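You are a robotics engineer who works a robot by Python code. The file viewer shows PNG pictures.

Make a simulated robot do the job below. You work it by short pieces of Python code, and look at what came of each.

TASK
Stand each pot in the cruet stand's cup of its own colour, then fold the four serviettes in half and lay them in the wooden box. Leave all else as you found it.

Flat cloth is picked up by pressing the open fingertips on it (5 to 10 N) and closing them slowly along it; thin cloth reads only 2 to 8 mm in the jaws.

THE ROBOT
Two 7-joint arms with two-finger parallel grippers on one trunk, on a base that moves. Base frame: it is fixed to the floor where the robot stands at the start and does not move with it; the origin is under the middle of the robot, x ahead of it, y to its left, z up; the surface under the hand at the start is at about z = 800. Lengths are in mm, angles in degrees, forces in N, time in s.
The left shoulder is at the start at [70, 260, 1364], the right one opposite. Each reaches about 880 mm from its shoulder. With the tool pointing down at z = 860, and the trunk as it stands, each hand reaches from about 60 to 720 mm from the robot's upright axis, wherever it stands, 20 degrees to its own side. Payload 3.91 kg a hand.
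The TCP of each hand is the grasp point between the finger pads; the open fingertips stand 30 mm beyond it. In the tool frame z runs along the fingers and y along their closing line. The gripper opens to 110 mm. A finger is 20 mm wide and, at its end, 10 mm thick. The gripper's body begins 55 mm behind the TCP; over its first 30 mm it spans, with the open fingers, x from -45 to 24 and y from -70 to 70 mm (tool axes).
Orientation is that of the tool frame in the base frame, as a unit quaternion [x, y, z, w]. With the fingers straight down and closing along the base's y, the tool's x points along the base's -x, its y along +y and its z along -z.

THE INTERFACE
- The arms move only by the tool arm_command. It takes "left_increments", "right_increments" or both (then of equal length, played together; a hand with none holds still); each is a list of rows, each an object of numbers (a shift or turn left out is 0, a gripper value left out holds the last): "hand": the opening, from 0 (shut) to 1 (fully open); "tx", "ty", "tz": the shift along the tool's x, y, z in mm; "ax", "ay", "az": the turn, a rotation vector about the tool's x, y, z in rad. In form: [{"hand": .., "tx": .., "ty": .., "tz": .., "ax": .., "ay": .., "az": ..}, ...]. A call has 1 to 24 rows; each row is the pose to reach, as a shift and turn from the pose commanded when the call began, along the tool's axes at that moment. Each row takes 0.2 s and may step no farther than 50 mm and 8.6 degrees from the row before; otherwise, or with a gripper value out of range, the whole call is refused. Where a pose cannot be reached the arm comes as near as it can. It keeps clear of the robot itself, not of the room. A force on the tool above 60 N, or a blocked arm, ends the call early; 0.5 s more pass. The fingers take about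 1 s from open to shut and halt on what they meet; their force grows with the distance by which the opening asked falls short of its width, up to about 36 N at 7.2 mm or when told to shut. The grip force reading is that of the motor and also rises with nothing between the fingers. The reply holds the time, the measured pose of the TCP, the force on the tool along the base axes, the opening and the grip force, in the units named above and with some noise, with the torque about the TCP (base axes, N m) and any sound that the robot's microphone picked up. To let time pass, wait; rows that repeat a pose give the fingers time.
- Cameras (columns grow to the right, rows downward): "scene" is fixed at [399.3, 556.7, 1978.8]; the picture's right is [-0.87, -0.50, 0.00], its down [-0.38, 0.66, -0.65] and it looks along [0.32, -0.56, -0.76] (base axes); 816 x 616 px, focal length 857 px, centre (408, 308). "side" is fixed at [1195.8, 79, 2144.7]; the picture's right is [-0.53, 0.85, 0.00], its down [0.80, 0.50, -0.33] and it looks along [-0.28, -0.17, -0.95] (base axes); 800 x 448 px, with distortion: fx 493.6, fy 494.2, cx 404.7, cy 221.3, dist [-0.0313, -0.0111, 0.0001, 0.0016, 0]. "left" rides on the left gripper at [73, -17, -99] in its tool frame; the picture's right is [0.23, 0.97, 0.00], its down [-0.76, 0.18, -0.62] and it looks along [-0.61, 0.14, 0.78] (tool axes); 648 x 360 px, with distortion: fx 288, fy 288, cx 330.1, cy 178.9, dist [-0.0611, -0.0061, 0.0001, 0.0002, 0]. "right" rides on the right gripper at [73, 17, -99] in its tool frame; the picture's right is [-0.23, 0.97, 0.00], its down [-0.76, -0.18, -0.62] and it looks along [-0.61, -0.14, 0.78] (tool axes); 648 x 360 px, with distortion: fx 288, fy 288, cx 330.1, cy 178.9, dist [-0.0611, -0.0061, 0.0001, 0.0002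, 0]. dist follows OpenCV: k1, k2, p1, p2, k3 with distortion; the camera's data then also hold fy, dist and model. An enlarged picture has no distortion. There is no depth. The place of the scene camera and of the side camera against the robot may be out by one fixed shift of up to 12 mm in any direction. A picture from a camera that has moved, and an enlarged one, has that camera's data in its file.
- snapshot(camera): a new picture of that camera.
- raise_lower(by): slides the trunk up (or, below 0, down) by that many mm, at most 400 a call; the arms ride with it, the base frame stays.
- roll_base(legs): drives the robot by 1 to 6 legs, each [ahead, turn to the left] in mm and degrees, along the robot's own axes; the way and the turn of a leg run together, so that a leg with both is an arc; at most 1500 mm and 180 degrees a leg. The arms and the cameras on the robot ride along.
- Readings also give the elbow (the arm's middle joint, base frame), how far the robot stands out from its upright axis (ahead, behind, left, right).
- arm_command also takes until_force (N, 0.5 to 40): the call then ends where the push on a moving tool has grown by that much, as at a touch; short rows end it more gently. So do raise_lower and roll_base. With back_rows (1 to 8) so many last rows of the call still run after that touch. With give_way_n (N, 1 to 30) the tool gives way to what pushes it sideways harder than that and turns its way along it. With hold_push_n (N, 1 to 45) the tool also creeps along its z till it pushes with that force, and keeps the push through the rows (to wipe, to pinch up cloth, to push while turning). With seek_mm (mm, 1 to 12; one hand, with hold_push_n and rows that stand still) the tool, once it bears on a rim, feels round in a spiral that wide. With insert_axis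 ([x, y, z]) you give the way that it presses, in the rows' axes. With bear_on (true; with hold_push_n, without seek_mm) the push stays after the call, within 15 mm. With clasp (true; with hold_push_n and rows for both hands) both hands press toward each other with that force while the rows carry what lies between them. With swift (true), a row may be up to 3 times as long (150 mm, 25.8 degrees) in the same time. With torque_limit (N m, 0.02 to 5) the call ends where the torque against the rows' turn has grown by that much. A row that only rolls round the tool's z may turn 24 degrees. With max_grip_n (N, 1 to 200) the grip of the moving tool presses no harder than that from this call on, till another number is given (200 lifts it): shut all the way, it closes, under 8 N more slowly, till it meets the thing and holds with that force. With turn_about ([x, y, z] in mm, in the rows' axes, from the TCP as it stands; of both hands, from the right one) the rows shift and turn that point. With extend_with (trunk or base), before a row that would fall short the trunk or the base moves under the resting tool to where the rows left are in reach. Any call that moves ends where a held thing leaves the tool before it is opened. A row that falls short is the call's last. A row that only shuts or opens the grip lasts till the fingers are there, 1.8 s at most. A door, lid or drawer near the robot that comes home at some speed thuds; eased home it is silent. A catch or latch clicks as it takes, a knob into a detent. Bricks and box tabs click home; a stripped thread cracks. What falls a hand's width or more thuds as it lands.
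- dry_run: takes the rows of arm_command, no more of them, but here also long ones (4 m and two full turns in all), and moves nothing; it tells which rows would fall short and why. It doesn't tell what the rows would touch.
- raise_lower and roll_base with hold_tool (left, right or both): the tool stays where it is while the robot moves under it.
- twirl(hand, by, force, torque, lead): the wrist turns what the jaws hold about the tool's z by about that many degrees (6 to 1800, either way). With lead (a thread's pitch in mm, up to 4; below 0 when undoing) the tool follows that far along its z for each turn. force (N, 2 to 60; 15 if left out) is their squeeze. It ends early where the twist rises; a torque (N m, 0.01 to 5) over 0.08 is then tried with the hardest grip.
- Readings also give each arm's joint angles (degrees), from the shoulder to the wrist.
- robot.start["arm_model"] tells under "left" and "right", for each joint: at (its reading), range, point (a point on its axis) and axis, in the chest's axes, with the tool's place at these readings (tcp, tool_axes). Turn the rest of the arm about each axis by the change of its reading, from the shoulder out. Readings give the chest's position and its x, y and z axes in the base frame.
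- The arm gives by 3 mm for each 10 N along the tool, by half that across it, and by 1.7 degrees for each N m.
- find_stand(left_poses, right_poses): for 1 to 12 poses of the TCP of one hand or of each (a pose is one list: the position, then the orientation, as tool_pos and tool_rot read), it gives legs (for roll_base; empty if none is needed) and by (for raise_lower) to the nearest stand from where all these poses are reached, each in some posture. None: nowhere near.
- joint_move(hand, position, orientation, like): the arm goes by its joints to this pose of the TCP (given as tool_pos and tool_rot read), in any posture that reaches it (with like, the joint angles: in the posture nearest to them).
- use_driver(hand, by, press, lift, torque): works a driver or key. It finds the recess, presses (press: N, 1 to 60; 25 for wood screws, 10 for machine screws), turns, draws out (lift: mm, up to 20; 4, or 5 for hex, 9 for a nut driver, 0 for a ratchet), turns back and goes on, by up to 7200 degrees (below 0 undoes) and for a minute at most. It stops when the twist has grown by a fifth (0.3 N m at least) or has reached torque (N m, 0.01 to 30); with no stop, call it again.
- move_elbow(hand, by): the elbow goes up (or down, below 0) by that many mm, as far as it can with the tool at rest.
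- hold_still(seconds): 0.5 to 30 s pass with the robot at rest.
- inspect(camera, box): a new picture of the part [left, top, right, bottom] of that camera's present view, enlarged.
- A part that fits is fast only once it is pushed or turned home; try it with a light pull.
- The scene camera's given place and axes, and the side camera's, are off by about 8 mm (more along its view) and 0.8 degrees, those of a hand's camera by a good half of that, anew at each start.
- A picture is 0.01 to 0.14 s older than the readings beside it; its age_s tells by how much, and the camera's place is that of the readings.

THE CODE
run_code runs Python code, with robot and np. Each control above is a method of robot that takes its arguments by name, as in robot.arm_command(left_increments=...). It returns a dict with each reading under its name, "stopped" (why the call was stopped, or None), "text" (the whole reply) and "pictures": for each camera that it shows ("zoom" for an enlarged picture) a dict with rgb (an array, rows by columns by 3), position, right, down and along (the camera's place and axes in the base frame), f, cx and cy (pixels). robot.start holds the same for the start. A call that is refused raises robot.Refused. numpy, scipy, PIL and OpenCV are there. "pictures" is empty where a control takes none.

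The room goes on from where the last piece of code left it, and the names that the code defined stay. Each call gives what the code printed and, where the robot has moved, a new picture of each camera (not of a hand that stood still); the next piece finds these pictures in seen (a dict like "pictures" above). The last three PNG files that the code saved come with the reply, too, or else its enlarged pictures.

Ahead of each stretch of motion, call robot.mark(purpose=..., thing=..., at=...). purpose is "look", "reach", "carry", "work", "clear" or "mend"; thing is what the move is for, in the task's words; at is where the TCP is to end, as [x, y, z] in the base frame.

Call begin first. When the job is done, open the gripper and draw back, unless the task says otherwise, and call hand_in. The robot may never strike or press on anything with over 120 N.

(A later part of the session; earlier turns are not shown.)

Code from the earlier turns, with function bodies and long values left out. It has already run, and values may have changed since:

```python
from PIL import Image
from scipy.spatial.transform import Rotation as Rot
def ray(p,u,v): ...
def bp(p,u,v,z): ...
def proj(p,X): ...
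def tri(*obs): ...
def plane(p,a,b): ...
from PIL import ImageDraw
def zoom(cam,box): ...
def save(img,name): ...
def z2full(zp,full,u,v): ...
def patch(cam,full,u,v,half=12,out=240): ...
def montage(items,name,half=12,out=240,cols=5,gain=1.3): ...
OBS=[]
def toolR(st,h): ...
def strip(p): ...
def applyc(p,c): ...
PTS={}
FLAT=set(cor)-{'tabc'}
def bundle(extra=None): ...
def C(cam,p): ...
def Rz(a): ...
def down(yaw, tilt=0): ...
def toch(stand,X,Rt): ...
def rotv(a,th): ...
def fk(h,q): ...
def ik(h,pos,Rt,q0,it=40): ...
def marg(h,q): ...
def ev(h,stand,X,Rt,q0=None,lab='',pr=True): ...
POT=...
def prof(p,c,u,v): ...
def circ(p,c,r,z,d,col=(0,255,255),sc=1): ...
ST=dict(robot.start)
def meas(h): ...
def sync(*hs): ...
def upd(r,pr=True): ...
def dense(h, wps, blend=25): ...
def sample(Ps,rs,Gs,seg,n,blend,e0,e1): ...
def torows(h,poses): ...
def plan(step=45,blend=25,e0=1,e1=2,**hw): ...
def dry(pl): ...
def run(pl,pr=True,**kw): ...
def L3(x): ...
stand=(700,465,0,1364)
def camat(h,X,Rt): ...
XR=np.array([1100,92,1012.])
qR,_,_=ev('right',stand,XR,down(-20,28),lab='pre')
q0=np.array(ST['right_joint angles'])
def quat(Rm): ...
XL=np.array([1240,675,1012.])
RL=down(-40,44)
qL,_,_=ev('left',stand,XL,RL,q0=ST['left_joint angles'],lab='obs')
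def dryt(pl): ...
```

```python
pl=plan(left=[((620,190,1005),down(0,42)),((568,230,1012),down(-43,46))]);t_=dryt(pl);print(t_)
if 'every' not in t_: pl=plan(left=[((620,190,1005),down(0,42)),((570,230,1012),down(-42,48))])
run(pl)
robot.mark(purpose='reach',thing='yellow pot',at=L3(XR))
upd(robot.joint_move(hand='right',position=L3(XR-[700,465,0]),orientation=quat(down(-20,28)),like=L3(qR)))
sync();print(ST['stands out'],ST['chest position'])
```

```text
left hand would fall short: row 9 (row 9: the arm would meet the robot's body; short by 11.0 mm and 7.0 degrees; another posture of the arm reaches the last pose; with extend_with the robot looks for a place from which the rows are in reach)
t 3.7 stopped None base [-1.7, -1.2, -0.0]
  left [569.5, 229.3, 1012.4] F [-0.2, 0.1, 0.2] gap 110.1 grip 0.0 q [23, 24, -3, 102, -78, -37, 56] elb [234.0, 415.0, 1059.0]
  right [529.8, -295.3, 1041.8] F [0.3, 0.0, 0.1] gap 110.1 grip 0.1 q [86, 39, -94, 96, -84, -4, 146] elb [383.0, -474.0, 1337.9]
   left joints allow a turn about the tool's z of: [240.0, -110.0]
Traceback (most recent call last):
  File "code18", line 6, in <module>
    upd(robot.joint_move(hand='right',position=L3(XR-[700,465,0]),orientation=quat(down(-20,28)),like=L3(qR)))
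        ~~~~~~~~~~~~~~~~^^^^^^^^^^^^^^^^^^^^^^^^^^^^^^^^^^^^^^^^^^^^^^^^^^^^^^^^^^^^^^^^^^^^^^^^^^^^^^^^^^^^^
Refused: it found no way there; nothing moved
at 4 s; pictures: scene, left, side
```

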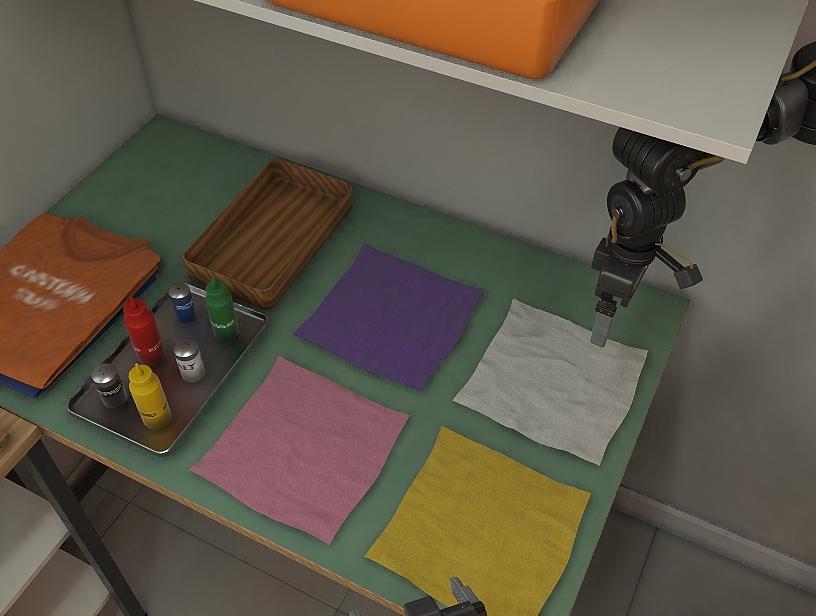

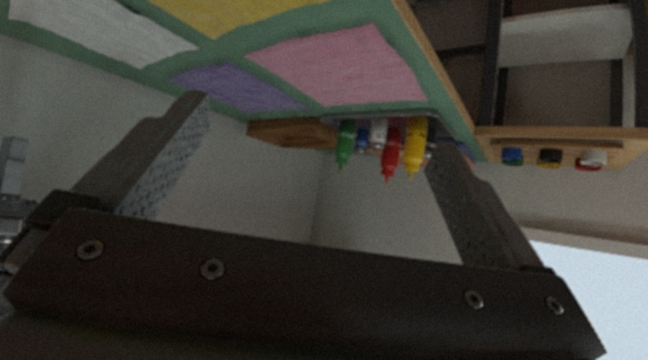

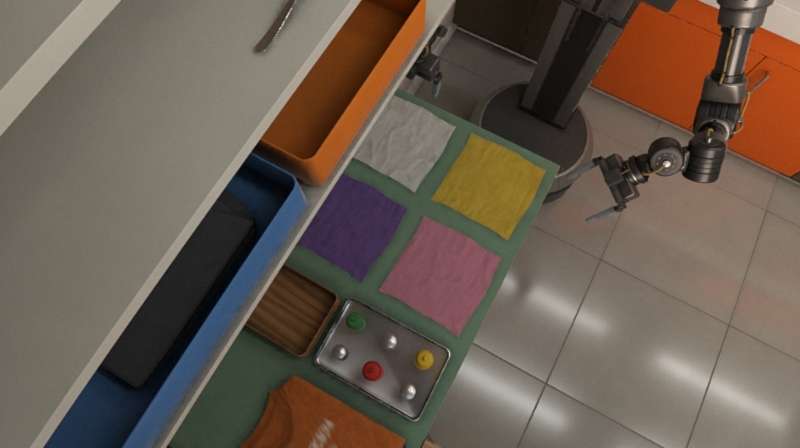

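```python
L1=seen['left'];zl1=zoom('left',[480,120,648,200]);save(np.clip(zl1['rgb']*1.8,0,255),'a.png')
zl2=zoom('left',[380,0,648,150]);save(np.clip(zl2['rgb']*2.,0,255),'b.png')
def dev(h,q0,q1):
    a=fk(h,q0)[0];b=fk(h,q1)[0];m=0;lo=1e9
    for s_ in np.linspace(0,1,11):
        p=fk(h,q0+(q1-q0)*s_)[0];t=np.clip((p-a)@(b-a)/((b-a)@(b-a)),0,1);m=max(m,np.linalg.norm(p-a-t*(b-a)));lo=min(lo,p[2])
    return round(m),round(lo-min(a[2],b[2]))
q0=np.array(ST['right_joint angles'])
for qq in([-5,11,7,137,13,-106,5],[10,40,-30,135,-40,-100,40],[20,50,-50,130,-70,-70,70],[30,50,-60,130,-75,-40,100]):
    q,e=ik('right',XR-[700,465,1364],down(-20,28),qq,it=8);print(q.round(),round(e,1),fk('right',q)[2][3]+[0,0,1364],dev('right',q0,q))
print(dryt(plan(right=[(XR-[700,465,0],down(-20,28))])))
```

```text
[  -5.   11.    7.  137.   13. -106.    5.] 0.0 [  70.3 -335.4  992. ] (267, 0)
[  -5.   19.   -1.  137.   23. -106.    6.] 0.0 [  68.1 -379.9 1003.9] (244, 0)
[ 52.  57. -69. 139. -84. -53. 172.] 76.7 [ 259.4 -561.  1231.6] (29, -19)
[ 60.  58. -78. 139. -84. -50. 172.] 76.9 [ 268.7 -564.9 1256.5] (25, -16)
right hand would fall short: row 4, 5, 6, 7 (row 4: joint 5, 7 at its end (1 is at the shoulder); short by 27.0 mm and 6.0 degrees; another posture of the arm reaches the last pose; with extend_with the robot looks for a place from which the rows are in reach)
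at 4 s; pictures: scene, side, a.png, b.png
```

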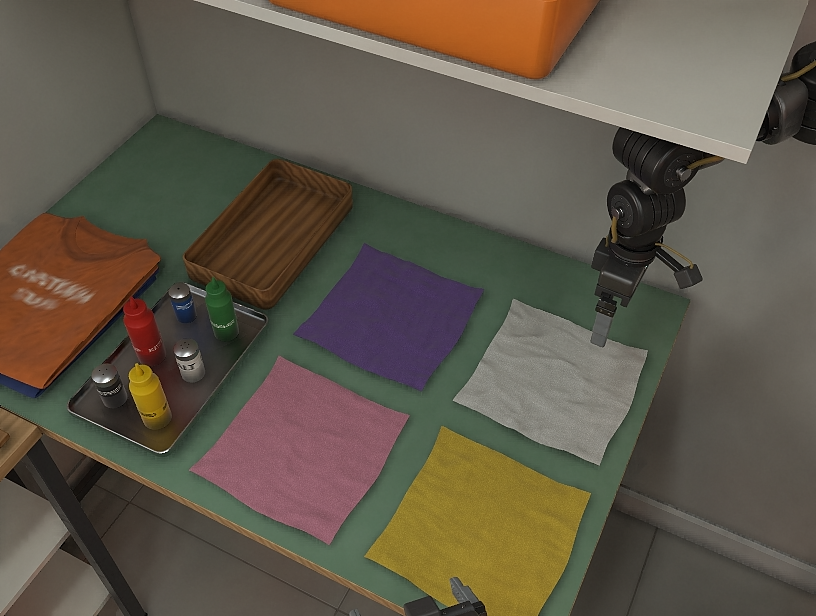

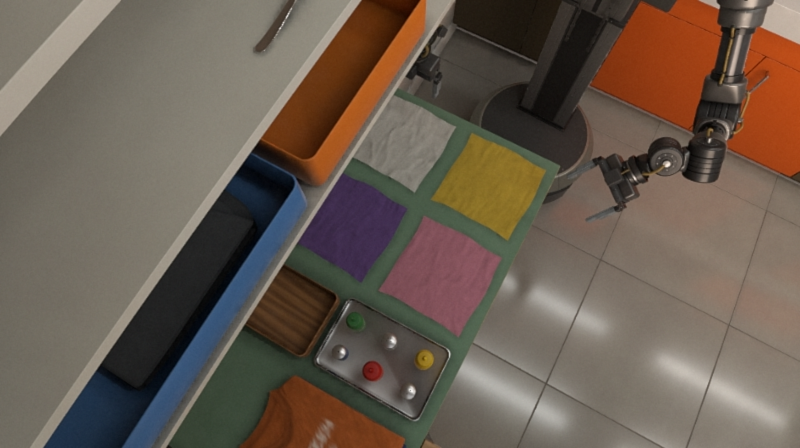

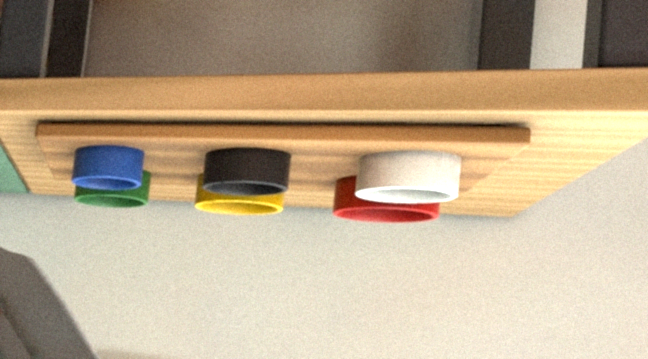

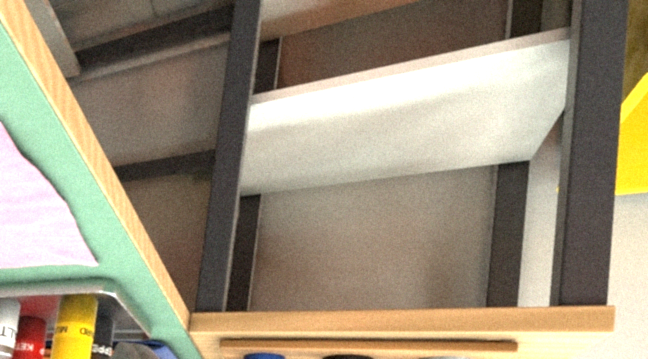

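```python
res=[]
for X in((400,-373,1012),(440,-340,1012),(480,-340,1012),(440,-280,1012),(500,-280,1020)):
  for yaw in(-20,0,15):
    for tl in(28,40,50):
      for qq in([0,15,0,130,10,-100,5],[10,30,-25,120,40,-90,0],[10,30,-25,120,-50,-60,60]):
        q,e=ik('right',np.array(X)-[0,0,1364],down(yaw,tl),qq,it=8)
        if e<1 and marg('right',q)>4:
            el=fk('right',q)[2][3]+[0,0,1364];res.append((dev('right',q0,q),X,yaw,tl,q.round(),el.round()))
res.sort(key=lambda r:r[0][0])
for r in res[:40]:print(*r)
```

```text
(85, -13) (480, -340, 1012) 15 40 [ 13.  49. -13. 124. -70. -45.  96.] [ 155. -542. 1125.]
(91, -39) (400, -373, 1012) 0 40 [  0.  60. -14. 138. -65. -57. 117.] [ 100. -584. 1168.]
(93, -23) (440, -340, 1012) 15 40 [  6.  53. -11. 131. -67. -46.  99.] [ 125. -559. 1137.]
(98, -24) (480, -340, 1012) -20 50 [ 15.  48. -34. 129. -37. -85. 104.] [ 163. -528. 1112.]
(108, -38) (400, -373, 1012) 15 40 [-11.  60.  -1. 135. -56. -41.  92.] [  64. -587. 1171.]
(111, -18) (500, -280, 1020) -20 50 [ 43.  48. -80. 127.   9. -93.  88.] [ 262. -522. 1168.]
(119, -21) (500, -280, 1020) -20 50 [ 23.  40. -44. 127. -28. -94.  96.] [ 207. -486. 1092.]
(120, -17) (500, -280, 1020) 15 50 [  9.  40. -13. 126. -53. -54.  78.] [ 144. -495. 1076.]
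(122, -20) (500, -280, 1020) -20 50 [ 20.  38. -39. 126. -33. -94.  98.] [ 201. -477. 1082.]
(124, -17) (480, -340, 1012) 15 50 [ -2.  47.  -5. 125. -46. -44.  73.] [  94. -533. 1102.]
(136, -16) (440, -340, 1012) -20 50 [  1.  33.  -8. 135. -64. -87. 107.] [ 107. -464. 1046.]
(137, -27) (440, -340, 1012) 15 50 [-10.  49.  -2. 131. -42. -45.  72.] [  56. -544. 1112.]
(137, -15) (480, -340, 1012) 0 50 [ -1.  42.  -9. 128. -40. -62.  76.] [  96. -509. 1079.]
(138, -24) (440, -280, 1012) 15 50 [ -3.  42. -11. 135. -45. -56.  73.] [  83. -508. 1077.]
(140, -13) (440, -280, 1012) -20 40 [ 22.  46. -58. 135.  14. -99.  69.] [ 190. -512. 1107.]
(141, -23) (440, -280, 1012) -20 50 [  8.  32. -25. 135. -53. -98. 106.] [ 142. -450. 1043.]
(147, -15) (500, -280, 1020) 0 50 [  7.  33. -15. 128. -45. -72.  77.] [ 141. -460. 1049.]
(149, -38) (400, -373, 1012) 15 50 [-25.  53.   8. 134. -35. -38.  68.] [   1. -563. 1146.]
(152, -22) (440, -340, 1012) 0 50 [ -9.  42.  -5. 134. -35. -63.  72.] [  54. -512. 1080.]
(153, -10) (440, -340, 1012) -20 40 [  8.  47. -42. 134.  30. -92.  44.] [ 130. -522. 1096.]
(160, -15) (400, -373, 1012) -20 40 [ -6.  48. -30. 139.  33. -88.  36.] [  67. -530. 1097.]
(161, -31) (400, -373, 1012) 0 50 [-23.  45.   4. 137. -30. -56.  69.] [  -3. -531. 1108.]
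(172, -6) (500, -280, 1020) -20 40 [ 25.  39. -54. 126.  29. -98.  47.] [ 216. -479. 1090.]
(180, 0) (480, -340, 1012) -20 40 [ 11.  39. -38. 128.  39. -92.  28.] [ 151. -486. 1070.]
(183, 0) (440, -280, 1012) -20 28 [  16.   36.  -44.  132.   34. -109.   36.] [ 179. -462. 1062.]
(189, 0) (400, -373, 1012) -20 28 [  -1.   38.  -23.  137.   48. -105.   10.] [  92. -482. 1057.]
(193, 0) (440, -340, 1012) -20 28 [   8.   36.  -30.  132.   43. -107.   16.] [ 141. -467. 1054.]
(194, -6) (440, -280, 1012) -20 40 [  3.  27. -21. 135. -17. -99.  65.] [ 117. -422. 1024.]
(201, -3) (500, -280, 1020) -20 40 [ 11.  25. -24. 126.  -7. -98.  56.] [ 166. -411. 1030.]
(212, 0) (480, -340, 1012) -20 28 [  12.   30.  -27.  124.   43. -107.   10.] [ 168. -438. 1044.]
(213, 0) (500, -280, 1020) -20 28 [  21.   29.  -39.  122.   38. -109.   24.] [ 215. -426. 1055.]
(216, 0) (440, -340, 1012) -20 40 [ -5.  24.  -8. 134.  -2. -92.  40.] [  72. -409. 1015.]
(218, 0) (480, -340, 1012) -20 40 [  2.  23. -10. 128.   2. -92.  35.] [ 110. -405. 1015.]
(222, -15) (440, -280, 1012) 0 50 [ -1.  37. -40. 136.  44. -73.   8.] [  88. -471. 1049.]
(228, -6) (440, -280, 1012) 0 50 [ -9.  20.  -1. 136. -34. -73.  50.] [  44. -388. 1008.]
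(237, 0) (440, -280, 1012) 0 28 [   6.   24.  -25.  133.   39. -106.   -6.] [ 133. -399. 1017.]
(238, 0) (440, -280, 1012) -20 40 [ -1.  12.  -3. 135. -39. -99.  64.] [  96. -334.  993.]
(240, 0) (440, -280, 1012) -20 28 [   4.   16.  -14.  132.    1. -109.   36.] [ 125. -357. 1001.]
(250, 0) (440, -340, 1012) -20 28 [   1.   14.   -3.  132.   10. -107.   17.] [ 109. -353.  998.]
(250, 0) (500, -280, 1020) -20 28 [  12.   14.  -14.  123.    3. -108.   32.] [ 179. -344. 1010.]
at 4 s; pictures: none, as the robot has not moved
```

```python
X=np.array([440,-290,1015.]);q,e=ik('right',X-[0,0,1364],down(-20,38),[10,33,-33,135,0,-99,56],it=8);print(q,e,fk('right',q)[2][3],dev('right',q0,q))
robot.mark(purpose='reach',thing='yellow pot',at=L3(X+[700,465,0]))
upd(robot.joint_move(hand='right',position=L3(X),orientation=quat(down(-20,38)),like=L3(q)))
sync('right');print(ST['stands out'],ST['chest position'])
```

```text
[  6.5  34.2 -30.9 134.8   3.3 -99.9  56. ] 8.131460379221128e-07 [ 132.6 -459.3 -316.9] (179, -9)
t 7.0 stopped None base [-1.7, -1.2, -0.0]
  left [570.0, 229.9, 1012.4] F [-0.1, 0.1, 0.1] gap 110.1 grip 0.0 q [23, 24, -3, 102, -78, -37, 56] elb [235.0, 415.0, 1059.0]
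  right [439.8, -290.4, 1014.7] F [-0.1, 0.0, -0.1] gap 110.1 grip 0.2 q [6, 34, -30, 135, 3, -100, 55] elb [130.0, -457.0, 1044.0]
[640.0, 280.0, 480.0, 540.0] [0.3, 0.0, 1363.6]
at 7 s; pictures: scene, right, side
```

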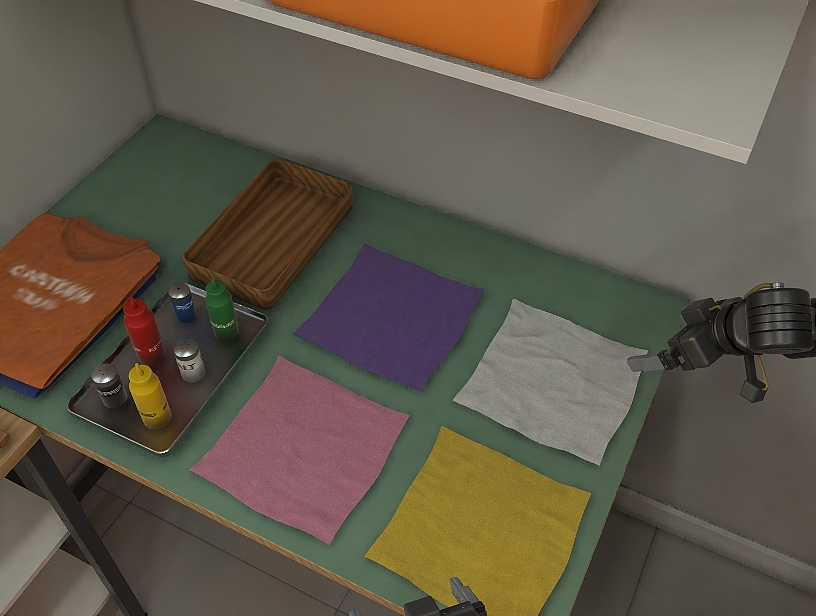

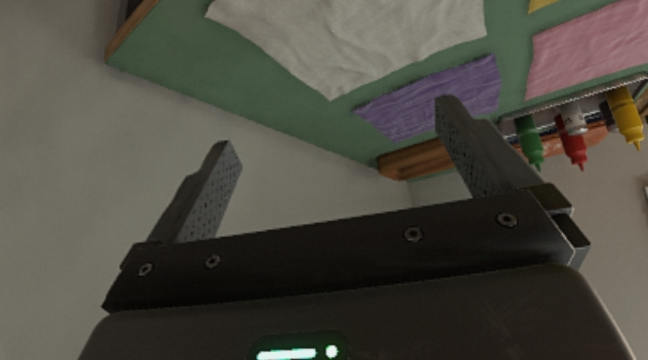

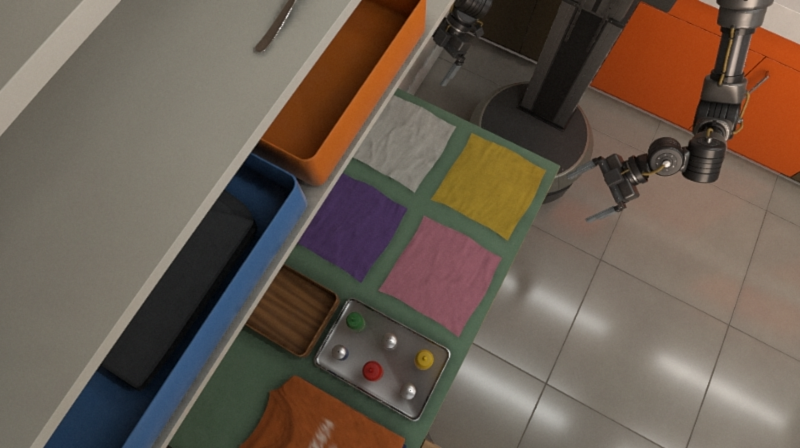

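```python
def snap(cam): return robot.snapshot(camera=cam)['pictures'][cam]
Rv=snap('right');Lv=snap('left');Sv=snap('scene');Dv=snap('side')
for n in('red','yellow','green'): PTS[n+'tip']=np.array(POT[n])
PTS['purple1']=bp(C('scene',Sv),365,244,805);PTS['yel4']=bp(C('side',Dv),545,169,805)
items=[]
def pred(cam,pic,names):
    return [(n,cam,pic,*proj(C(cam,pic),PTS[n])) for n in names]
items=pred('right',Rv,['white1','white2','white4','purple1','purple2','purple3','pink1','pink4','redtip','yellowtip'])+pred('left',Lv,['pink2','pink3','pink4','white1','white4','yel3','redtip','yellowtip','greentip','purple3'])
montage(items,'m1.png',gain=1.6)
items2=pred('scene',Sv,['purple1','white4','pink4','yel3','redtip','yellowtip','greentip'])+pred('side',Dv,['yel4','redtip','yellowtip','greentip'])
montage(items2,'m2.png',gain=1.6)
print('table corner',bp(C('side',Dv),559,165,803))
```

```text
table corner [415.9 142.7 803. ]
at 7 s; pictures: m1.png, m2.png
```

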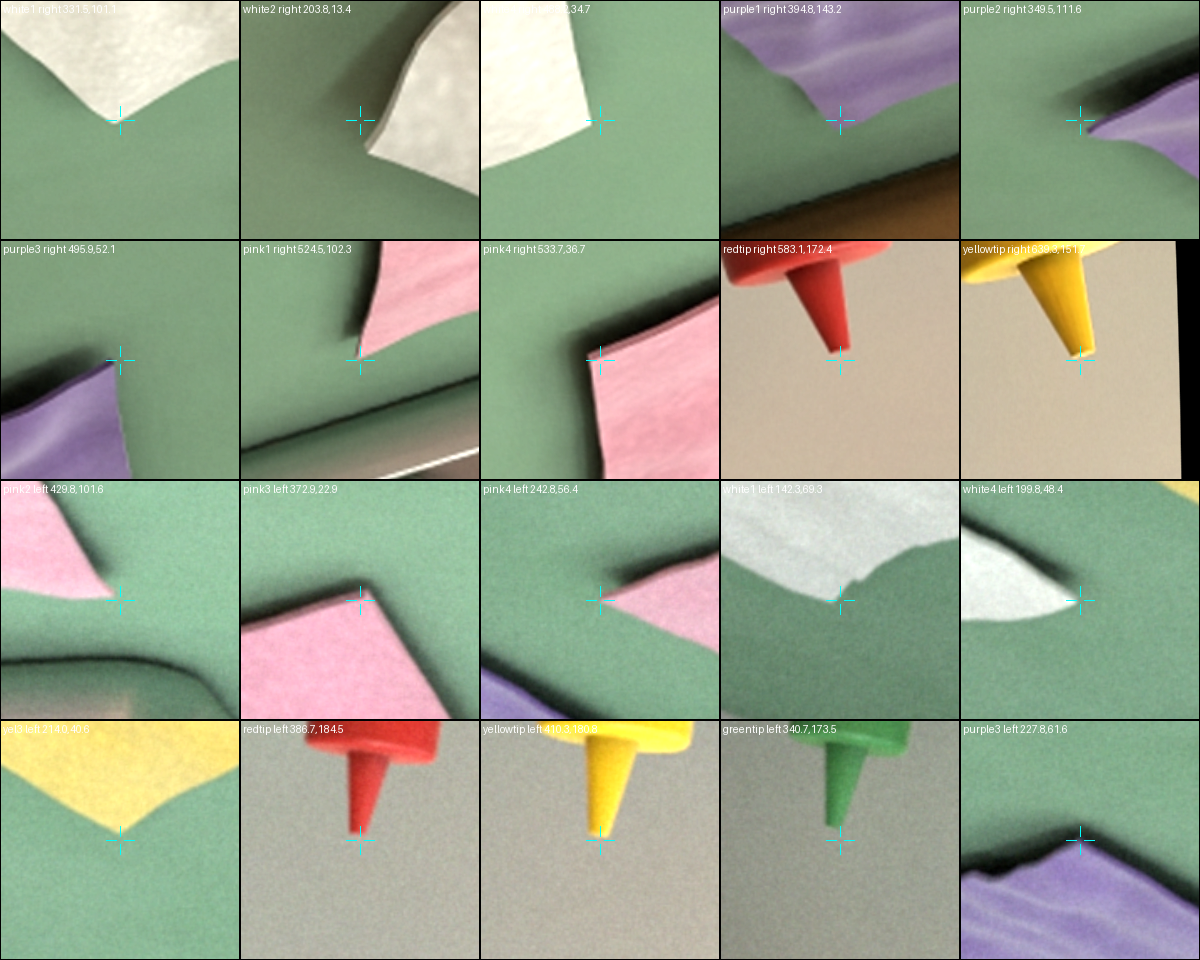

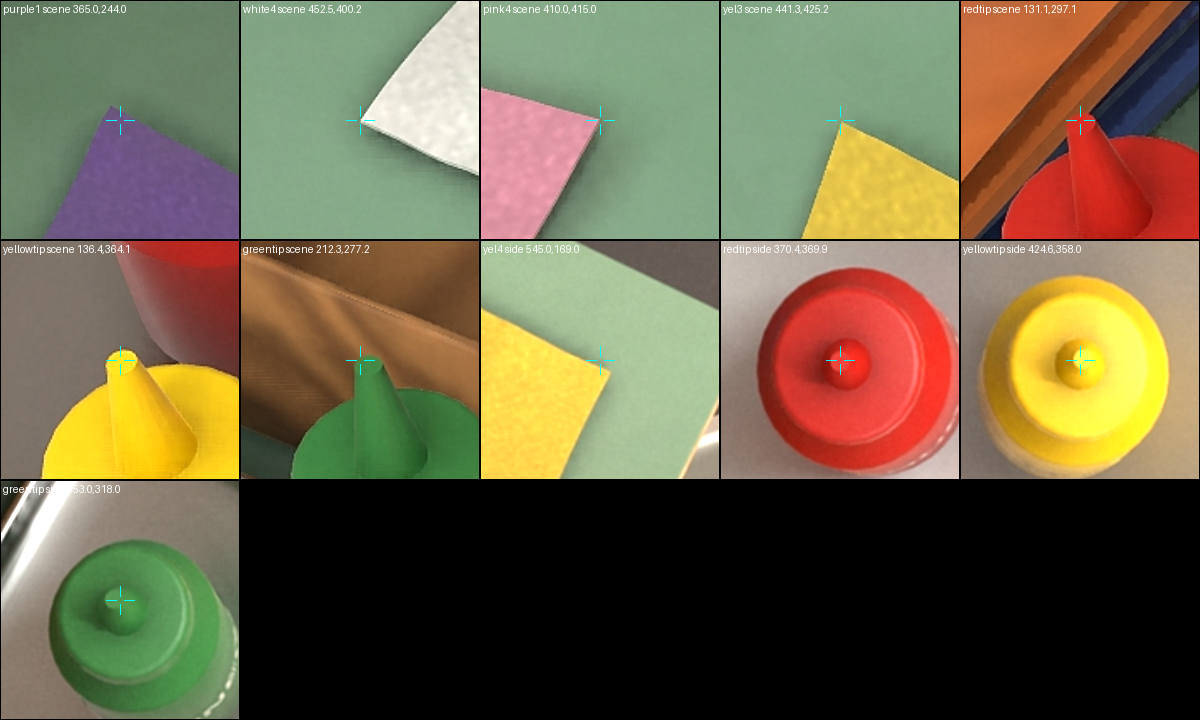

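```python
def addobs(items,ds,sg=None):
    for it,d in zip(items,ds):
        if d is None: continue
        n,c,p,u,v=it;OBS.append((n,c,strip(p),u+d[0]/10,v+d[1]/10)+(() if sg is None else (sg,)))
addobs(items,[(-5,5),(6,32),(-8,5),None,(6,11),(-5,3),(0,-2),(-11,-5),(0,-9),(3,-6),(-3,-1),(9,-8),(2,2),(-5,2),(-2,1),(1,-7),(-3,-7),(-1,-5),(-7,-13),(2,4)])
addobs(items2,[(-9,-15),(0,1),(0,-1),(2,1),(0,0),(1,1),(8,5),(10,12),(0,0),(3,-1),(-5,-1)])
FLAT|={'purple1','yel4'}
s=bundle()
for n,v in PTS.items(): print(n,v)
robot.mark(purpose='reach',thing='yellow pot',at=[1140,165,1015])
upd(robot.roll_base(legs=[[0,72],[188,0],[503,-72],[262,0]]));sync()
```

```text
rms 0.5616813879890341 max 2.3594516010513873 table z 802.6429642946337
{'scene': array([ 4.4, -0.1, 19.4, -0.4,  0.4, -0. ]), 'side': array([ 1.2, -1.3,  7.1, -0.4,  0.2, -0.1]), 'left': array([ 1.2, -1.3,  8.3, -0.2,  0. ,  0.3]), 'right': array([-0.5,  2. , -7. ,  0.1, -0.1, -0.2])}
pink1 [1016.5 -111.1  805.1]
pink2 [1009.   136.9  805.5]
pink3 [757.5 131.9 803.8]
pink4 [ 765.5 -117.   805.5]
purple2 [ 781.8 -416.3  806.8]
purple3 [ 771.8 -167.   804.7]
purple4 [1022.8 -161.2  804.3]
tabc [ 450.8 -581.4  802.7]
white1 [ 726.9 -423.9  804.8]
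white2 [ 478.6 -429.5  807.6]
white3 [ 468.2 -181.1  805.1]
white4 [ 719.6 -176.2  805. ]
yel1 [ 461.8 -131.   805.4]
yel2 [705.2 122.6 805. ]
yel3 [ 713.  -125.7  804. ]
redtip [1200.8   -5.2  955.5]
yellowtip [1111.1   87.3  949.6]
greentip [1122.8 -107.4  945.4]
purple1 [1030.7 -410.2  805.1]
yel4 [453.1 117.4 805.1]
t 17.6 stopped stopped in leg 3: the robot was blocked (the scanner: something stands in the base's way); the commanded pose is now the measured one base [211.0, 374.5, 34.8]
  left [547.5, 888.0, 1012.0] F [-0.4, 0.1, 0.2] gap 110.1 grip 0.1 q [23, 24, -3, 102, -78, -37, 56] elb [166.0, 849.0, 1059.0]
  right [736.9, 386.6, 1015.1] F [-0.1, -0.3, -0.2] gap 110.1 grip 0.0 q [6, 34, -30, 135, 3, -100, 55] elb [577.0, 74.0, 1044.0]
   stops so far: 1 | stopped in leg 3: the robot was blocked (the scanner: something stands in the base's way); the commanded pose is now the measured one
at 18 s; pictures: scene, right, left, side
```

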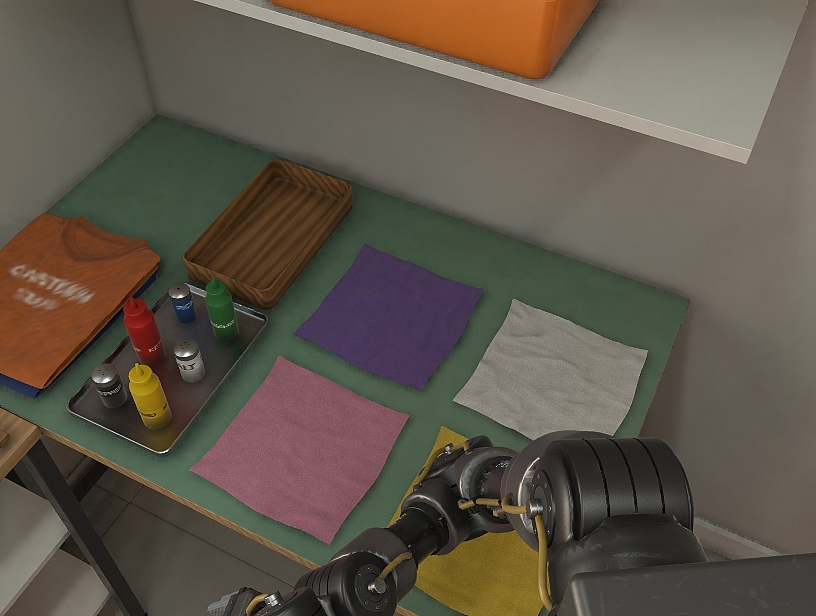

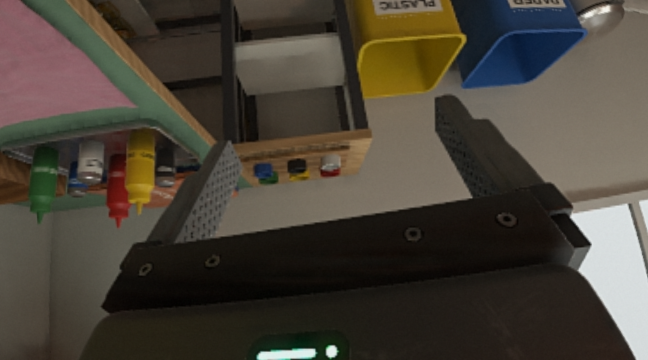

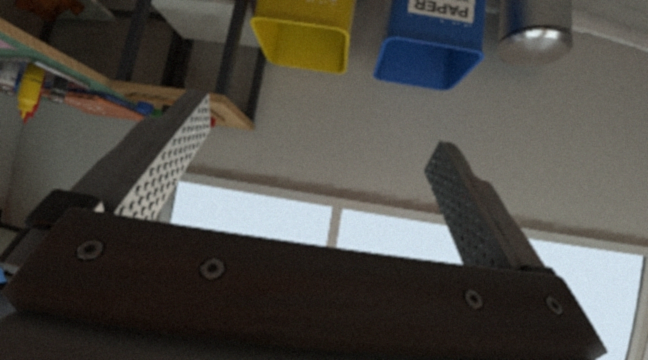

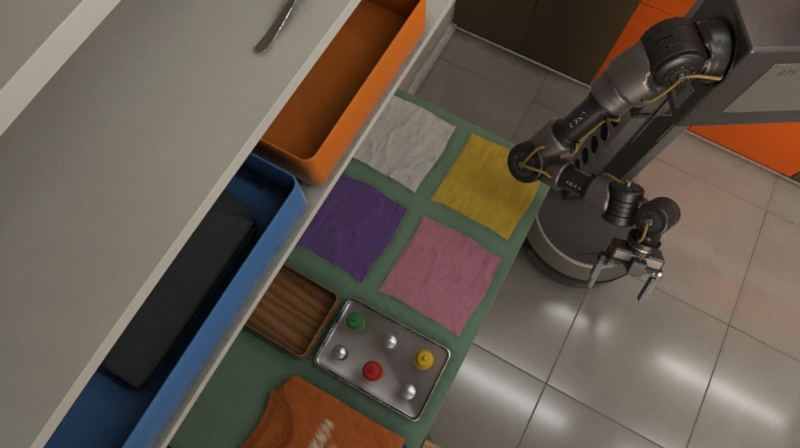

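```python
zb1=C('side',zoom('side',[480,170,680,310]))
im=Image.fromarray(np.clip(zb1['rgb']*1.8,0,255).astype(np.uint8));d=ImageDraw.Draw(im)
bx,by,bh=ST['robot x, y, heading']
for z_,col in((30,(0,255,255)),(200,(255,0,255))): circ(zb1,(bx,by),280,z_,d,col)
d.line([tuple(proj(zb1,(416,143,0))),tuple(proj(zb1,(416,143,803)))],fill=(255,255,0))
im.resize((1200,672)).save('a.png')
zb2=zoom('right',[60,0,260,120]);save(np.clip(zb2['rgb']*2.2,0,255),'b.png')
print(ST['stands out'])
```

```text
[640.0, 280.0, 480.0, 540.0]
at 18 s; pictures: a.png, b.png
```

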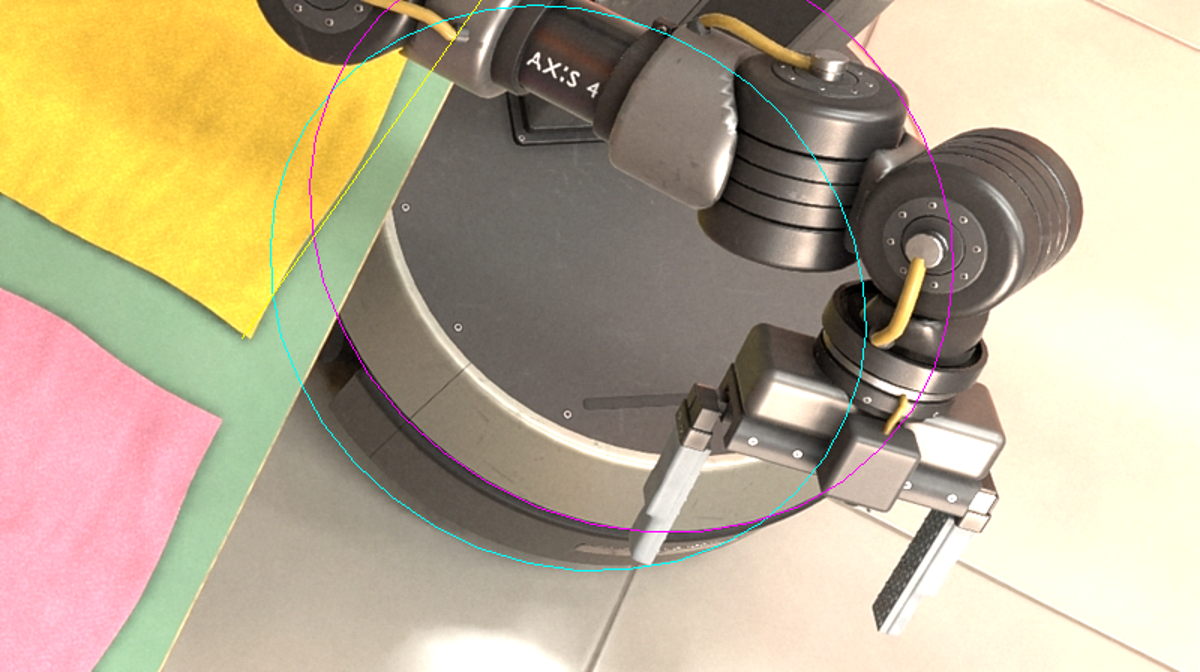

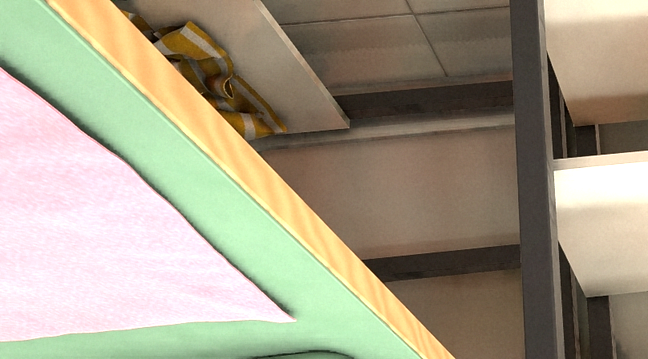

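```python
zc2=C('right',zb2)
for z_ in(0,30): print('foot',bp(zc2,360,100,z_),bp(zc2,505,83,z_),'base of wall',bp(zc2,400,120,z_))
for z_ in(100,150,200,250,300): print('shelf',z_,bp(zc2,350,125,z_),bp(zc2,262,3,z_))
print('dark',bp(zb1,222,235,0),bp(zb1,222,235,40))
zb3=zoom('side',[500,220,570,270]);save(np.clip(zb3['rgb']*3.,0,255),'a.png')
zb4=zoom('scene',[30,430,230,616]);save(np.clip(zb4['rgb']*2.5,0,255),'b.png')
zb5=zoom('left',[0,0,200,111]);save(np.clip(zb5['rgb']*2.5,0,255),'c.png')
```

```text
foot [1655.4 -145.2    0. ] [1635.5   96.4    0. ] base of wall [1701.8 -101.3    0. ]
foot [1625.7 -130.5   30. ] [1606.3  104.2   30. ] base of wall [1670.7  -87.8   30. ]
shelf 100 [1602.8 -133.5  100. ] [1396.6 -139.8  100. ]
shelf 150 [1550.8 -107.   150. ] [1355.4 -113.   150. ]
shelf 200 [1498.8  -80.4  200. ] [1314.2  -86.1  200. ]
shelf 250 [1446.7  -53.9  250. ] [1273.   -59.2  250. ]
shelf 300 [1394.7  -27.4  300. ] [1231.7  -32.4  300. ]
dark [382.1 222.9   0. ] [397.3 220.2  40. ]
at 18 s; pictures: a.png, b.png, c.png
```

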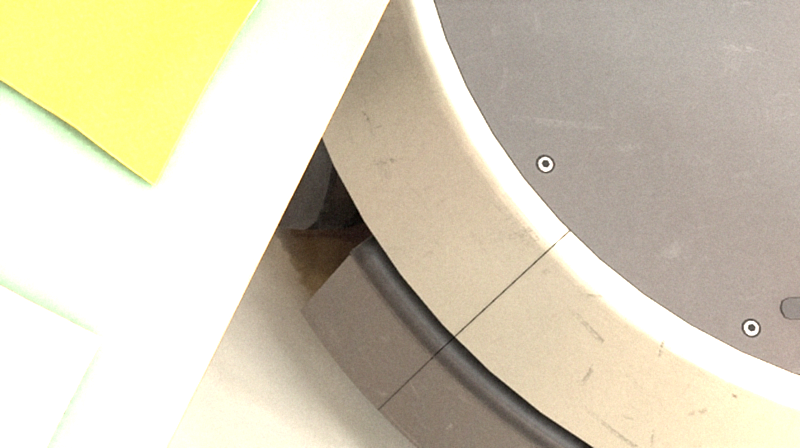

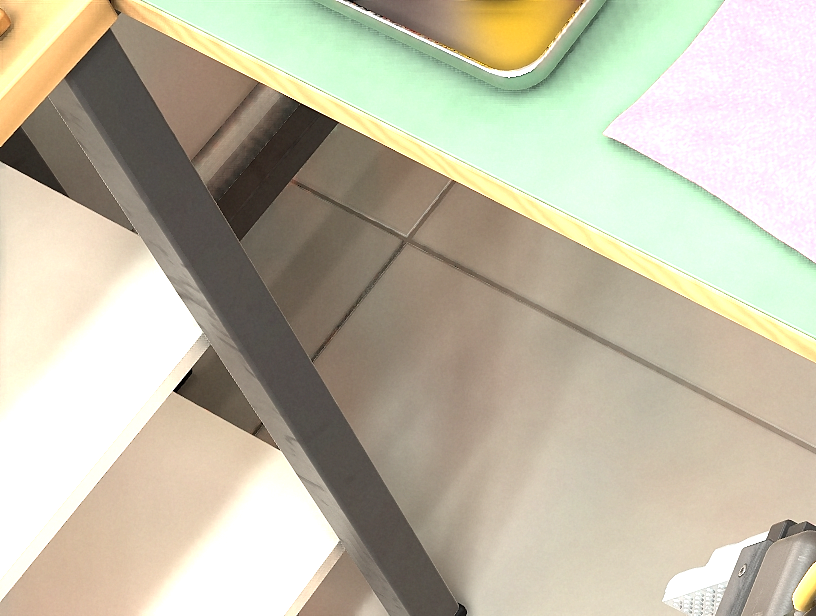

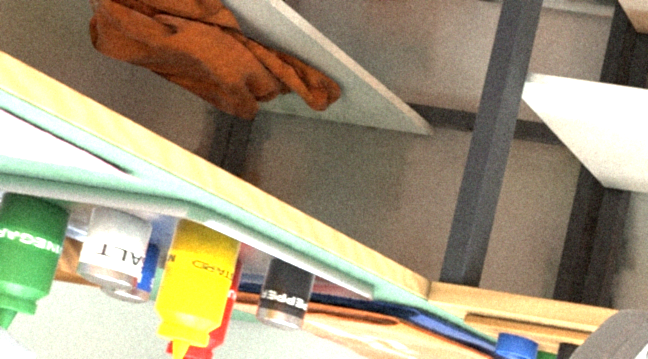

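```python
o,d=ray(C('left',zb5),432,132);print('upper under-shelf corner',o+d*(1600-o[0])/d[0])
robot.mark(purpose='reach',thing='yellow pot',at=[1160,215,1015])
upd(robot.roll_base(legs=[[0,13],[45,0],[250,-47.8],[255,0]]));sync()
```

```text
upper under-shelf corner [1600.  -143.7  400.1]
t 19.8 stopped stopped in leg 1: the robot was blocked (the scanner: something stands in the base's way); the commanded pose is now the measured one base [210.0, 378.0, 35.5]
  left [541.0, 892.3, 1012.0] F [-0.2, 0.1, 0.0] gap 110.1 grip 0.1 q [23, 24, -3, 102, -78, -37, 56] elb [160.0, 849.0, 1059.0]
  right [736.7, 393.2, 1015.0] F [-0.1, -0.5, -0.1] gap 110.1 grip 0.0 q [6, 34, -30, 135, 3, -100, 55] elb [581.0, 79.0, 1044.0]
   stops so far: 2 | stopped in leg 1: the robot was blocked (the scanner: something stands in the base's way); the commanded pose is now the measured one
at 20 s; pictures: scene, right, left, side
```

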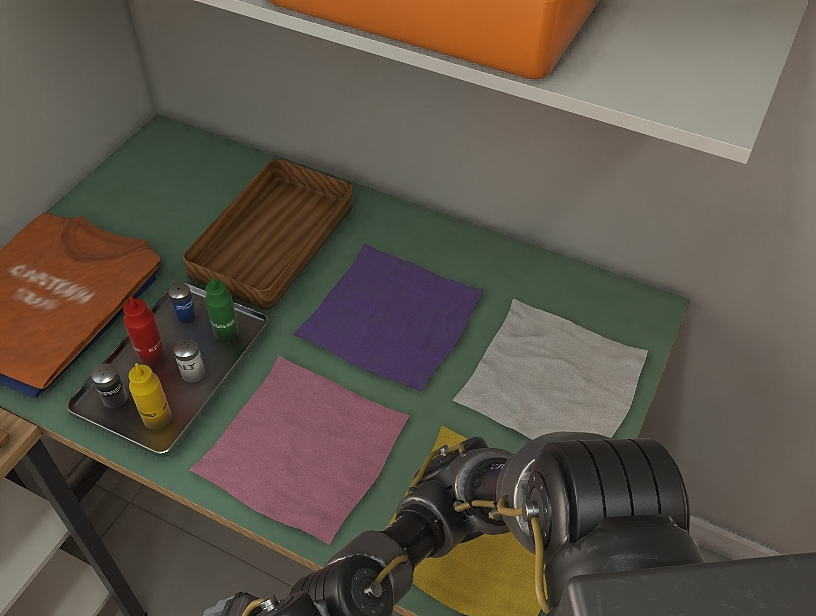

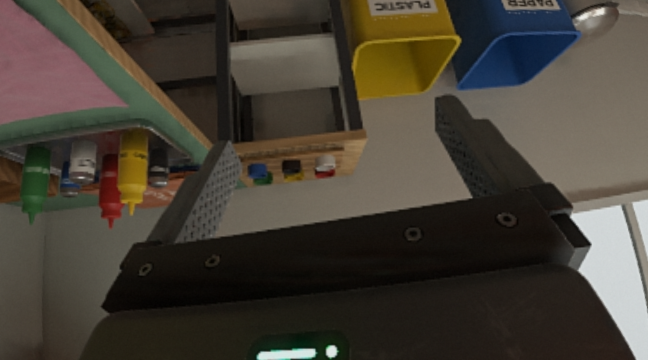

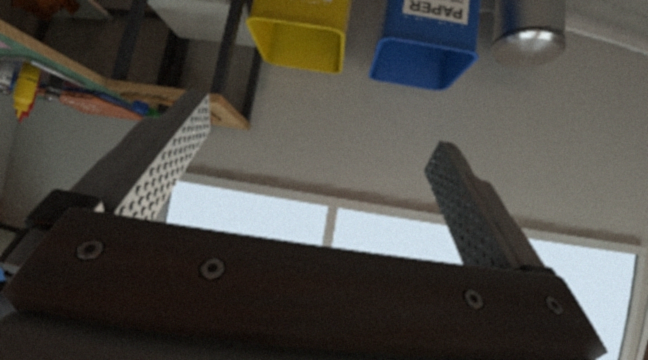

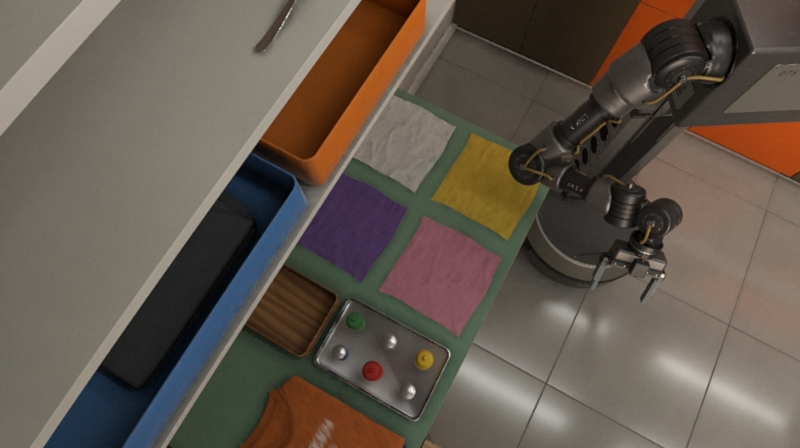

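```python
robot.mark(purpose='mend',thing='way round the table corner to the yellow pot',at=[1170,237,1015])
upd(robot.roll_base(legs=[[-140,0],[0,29.5],[65,0],[340,-65],[330,0]]));sync()
```

```text
t 28.5 stopped None base [746.5, 524.1, -1.2]
  left [1317.7, 741.4, 1012.4] F [-0.1, 0.1, 0.1] gap 110.1 grip 0.1 q [23, 24, -3, 102, -78, -37, 56] elb [987.0, 935.0, 1059.0]
  right [1176.4, 224.5, 1015.7] F [0.0, -0.3, 0.2] gap 110.1 grip 0.0 q [6, 33, -30, 135, 3, -100, 55] elb [864.0, 66.0, 1044.0]
   stops so far: 2
at 29 s; pictures: scene, right, left, side
```

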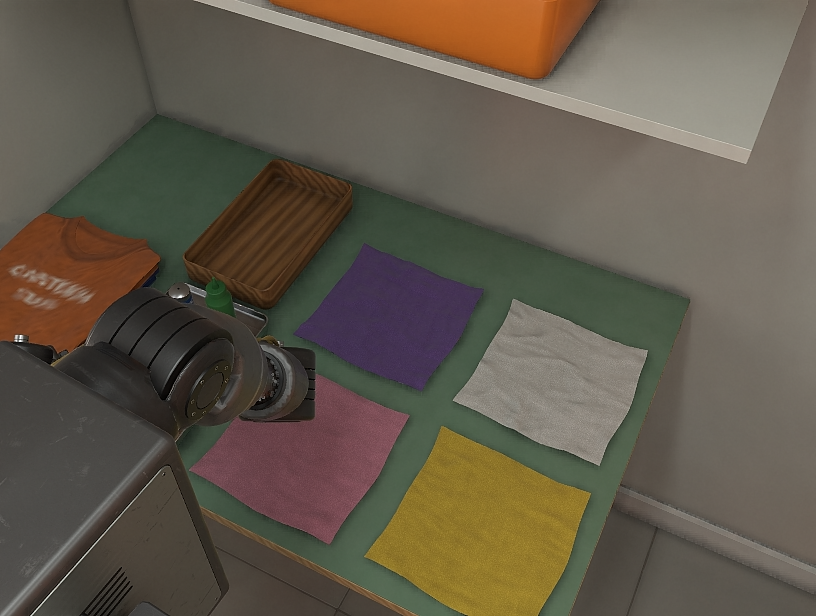

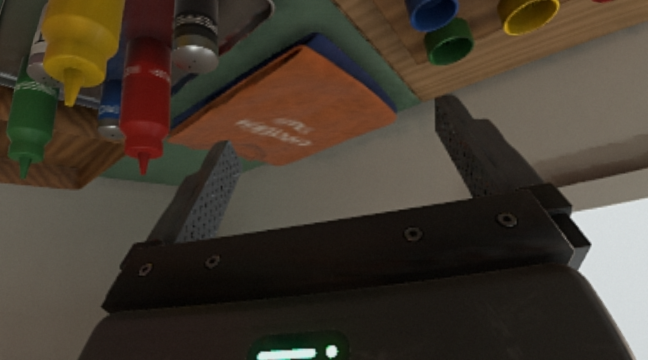

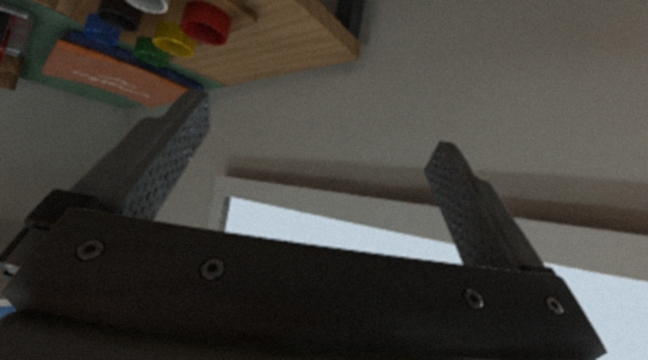

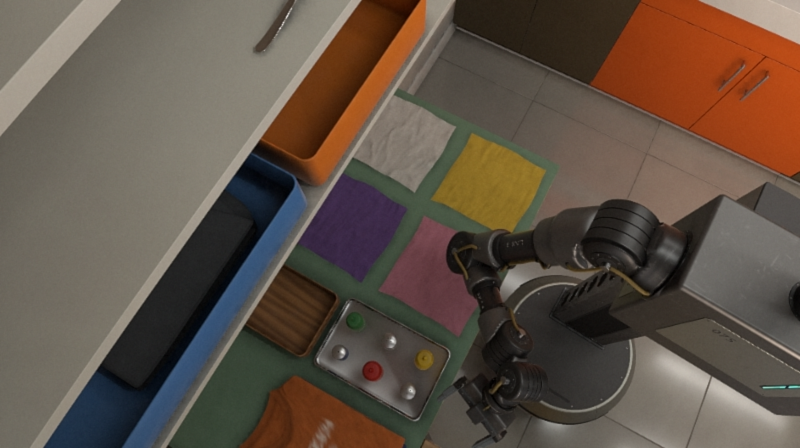

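```python
R2=snap('right');L2=snap('left')
items=pred('right',R2,['redtip','yellowtip','greentip'])
montage(items,'m1.png',gain=1.6,cols=3)
zr2=zoom('right',[400,0,600,111]);zl2=zoom('left',[70,0,250,100])
save(np.clip(zr2['rgb']*1.7,0,255),'a.png');save(np.clip(zl2['rgb']*2.,0,255),'b.png')
print(ST['t'],ST['robot x, y, heading'],ST['chest position'],ST['chest axes'])
```

```text
28.5 [746.5, 524.1, -1.2] [742.7, 524.5, 1363.6] [[0.9997, -0.0227, 0.0007], [0.0227, 0.9997, 0.0], [-0.0007, 0.0, 1.0]]
at 29 s; pictures: m1.png, a.png, b.png
```

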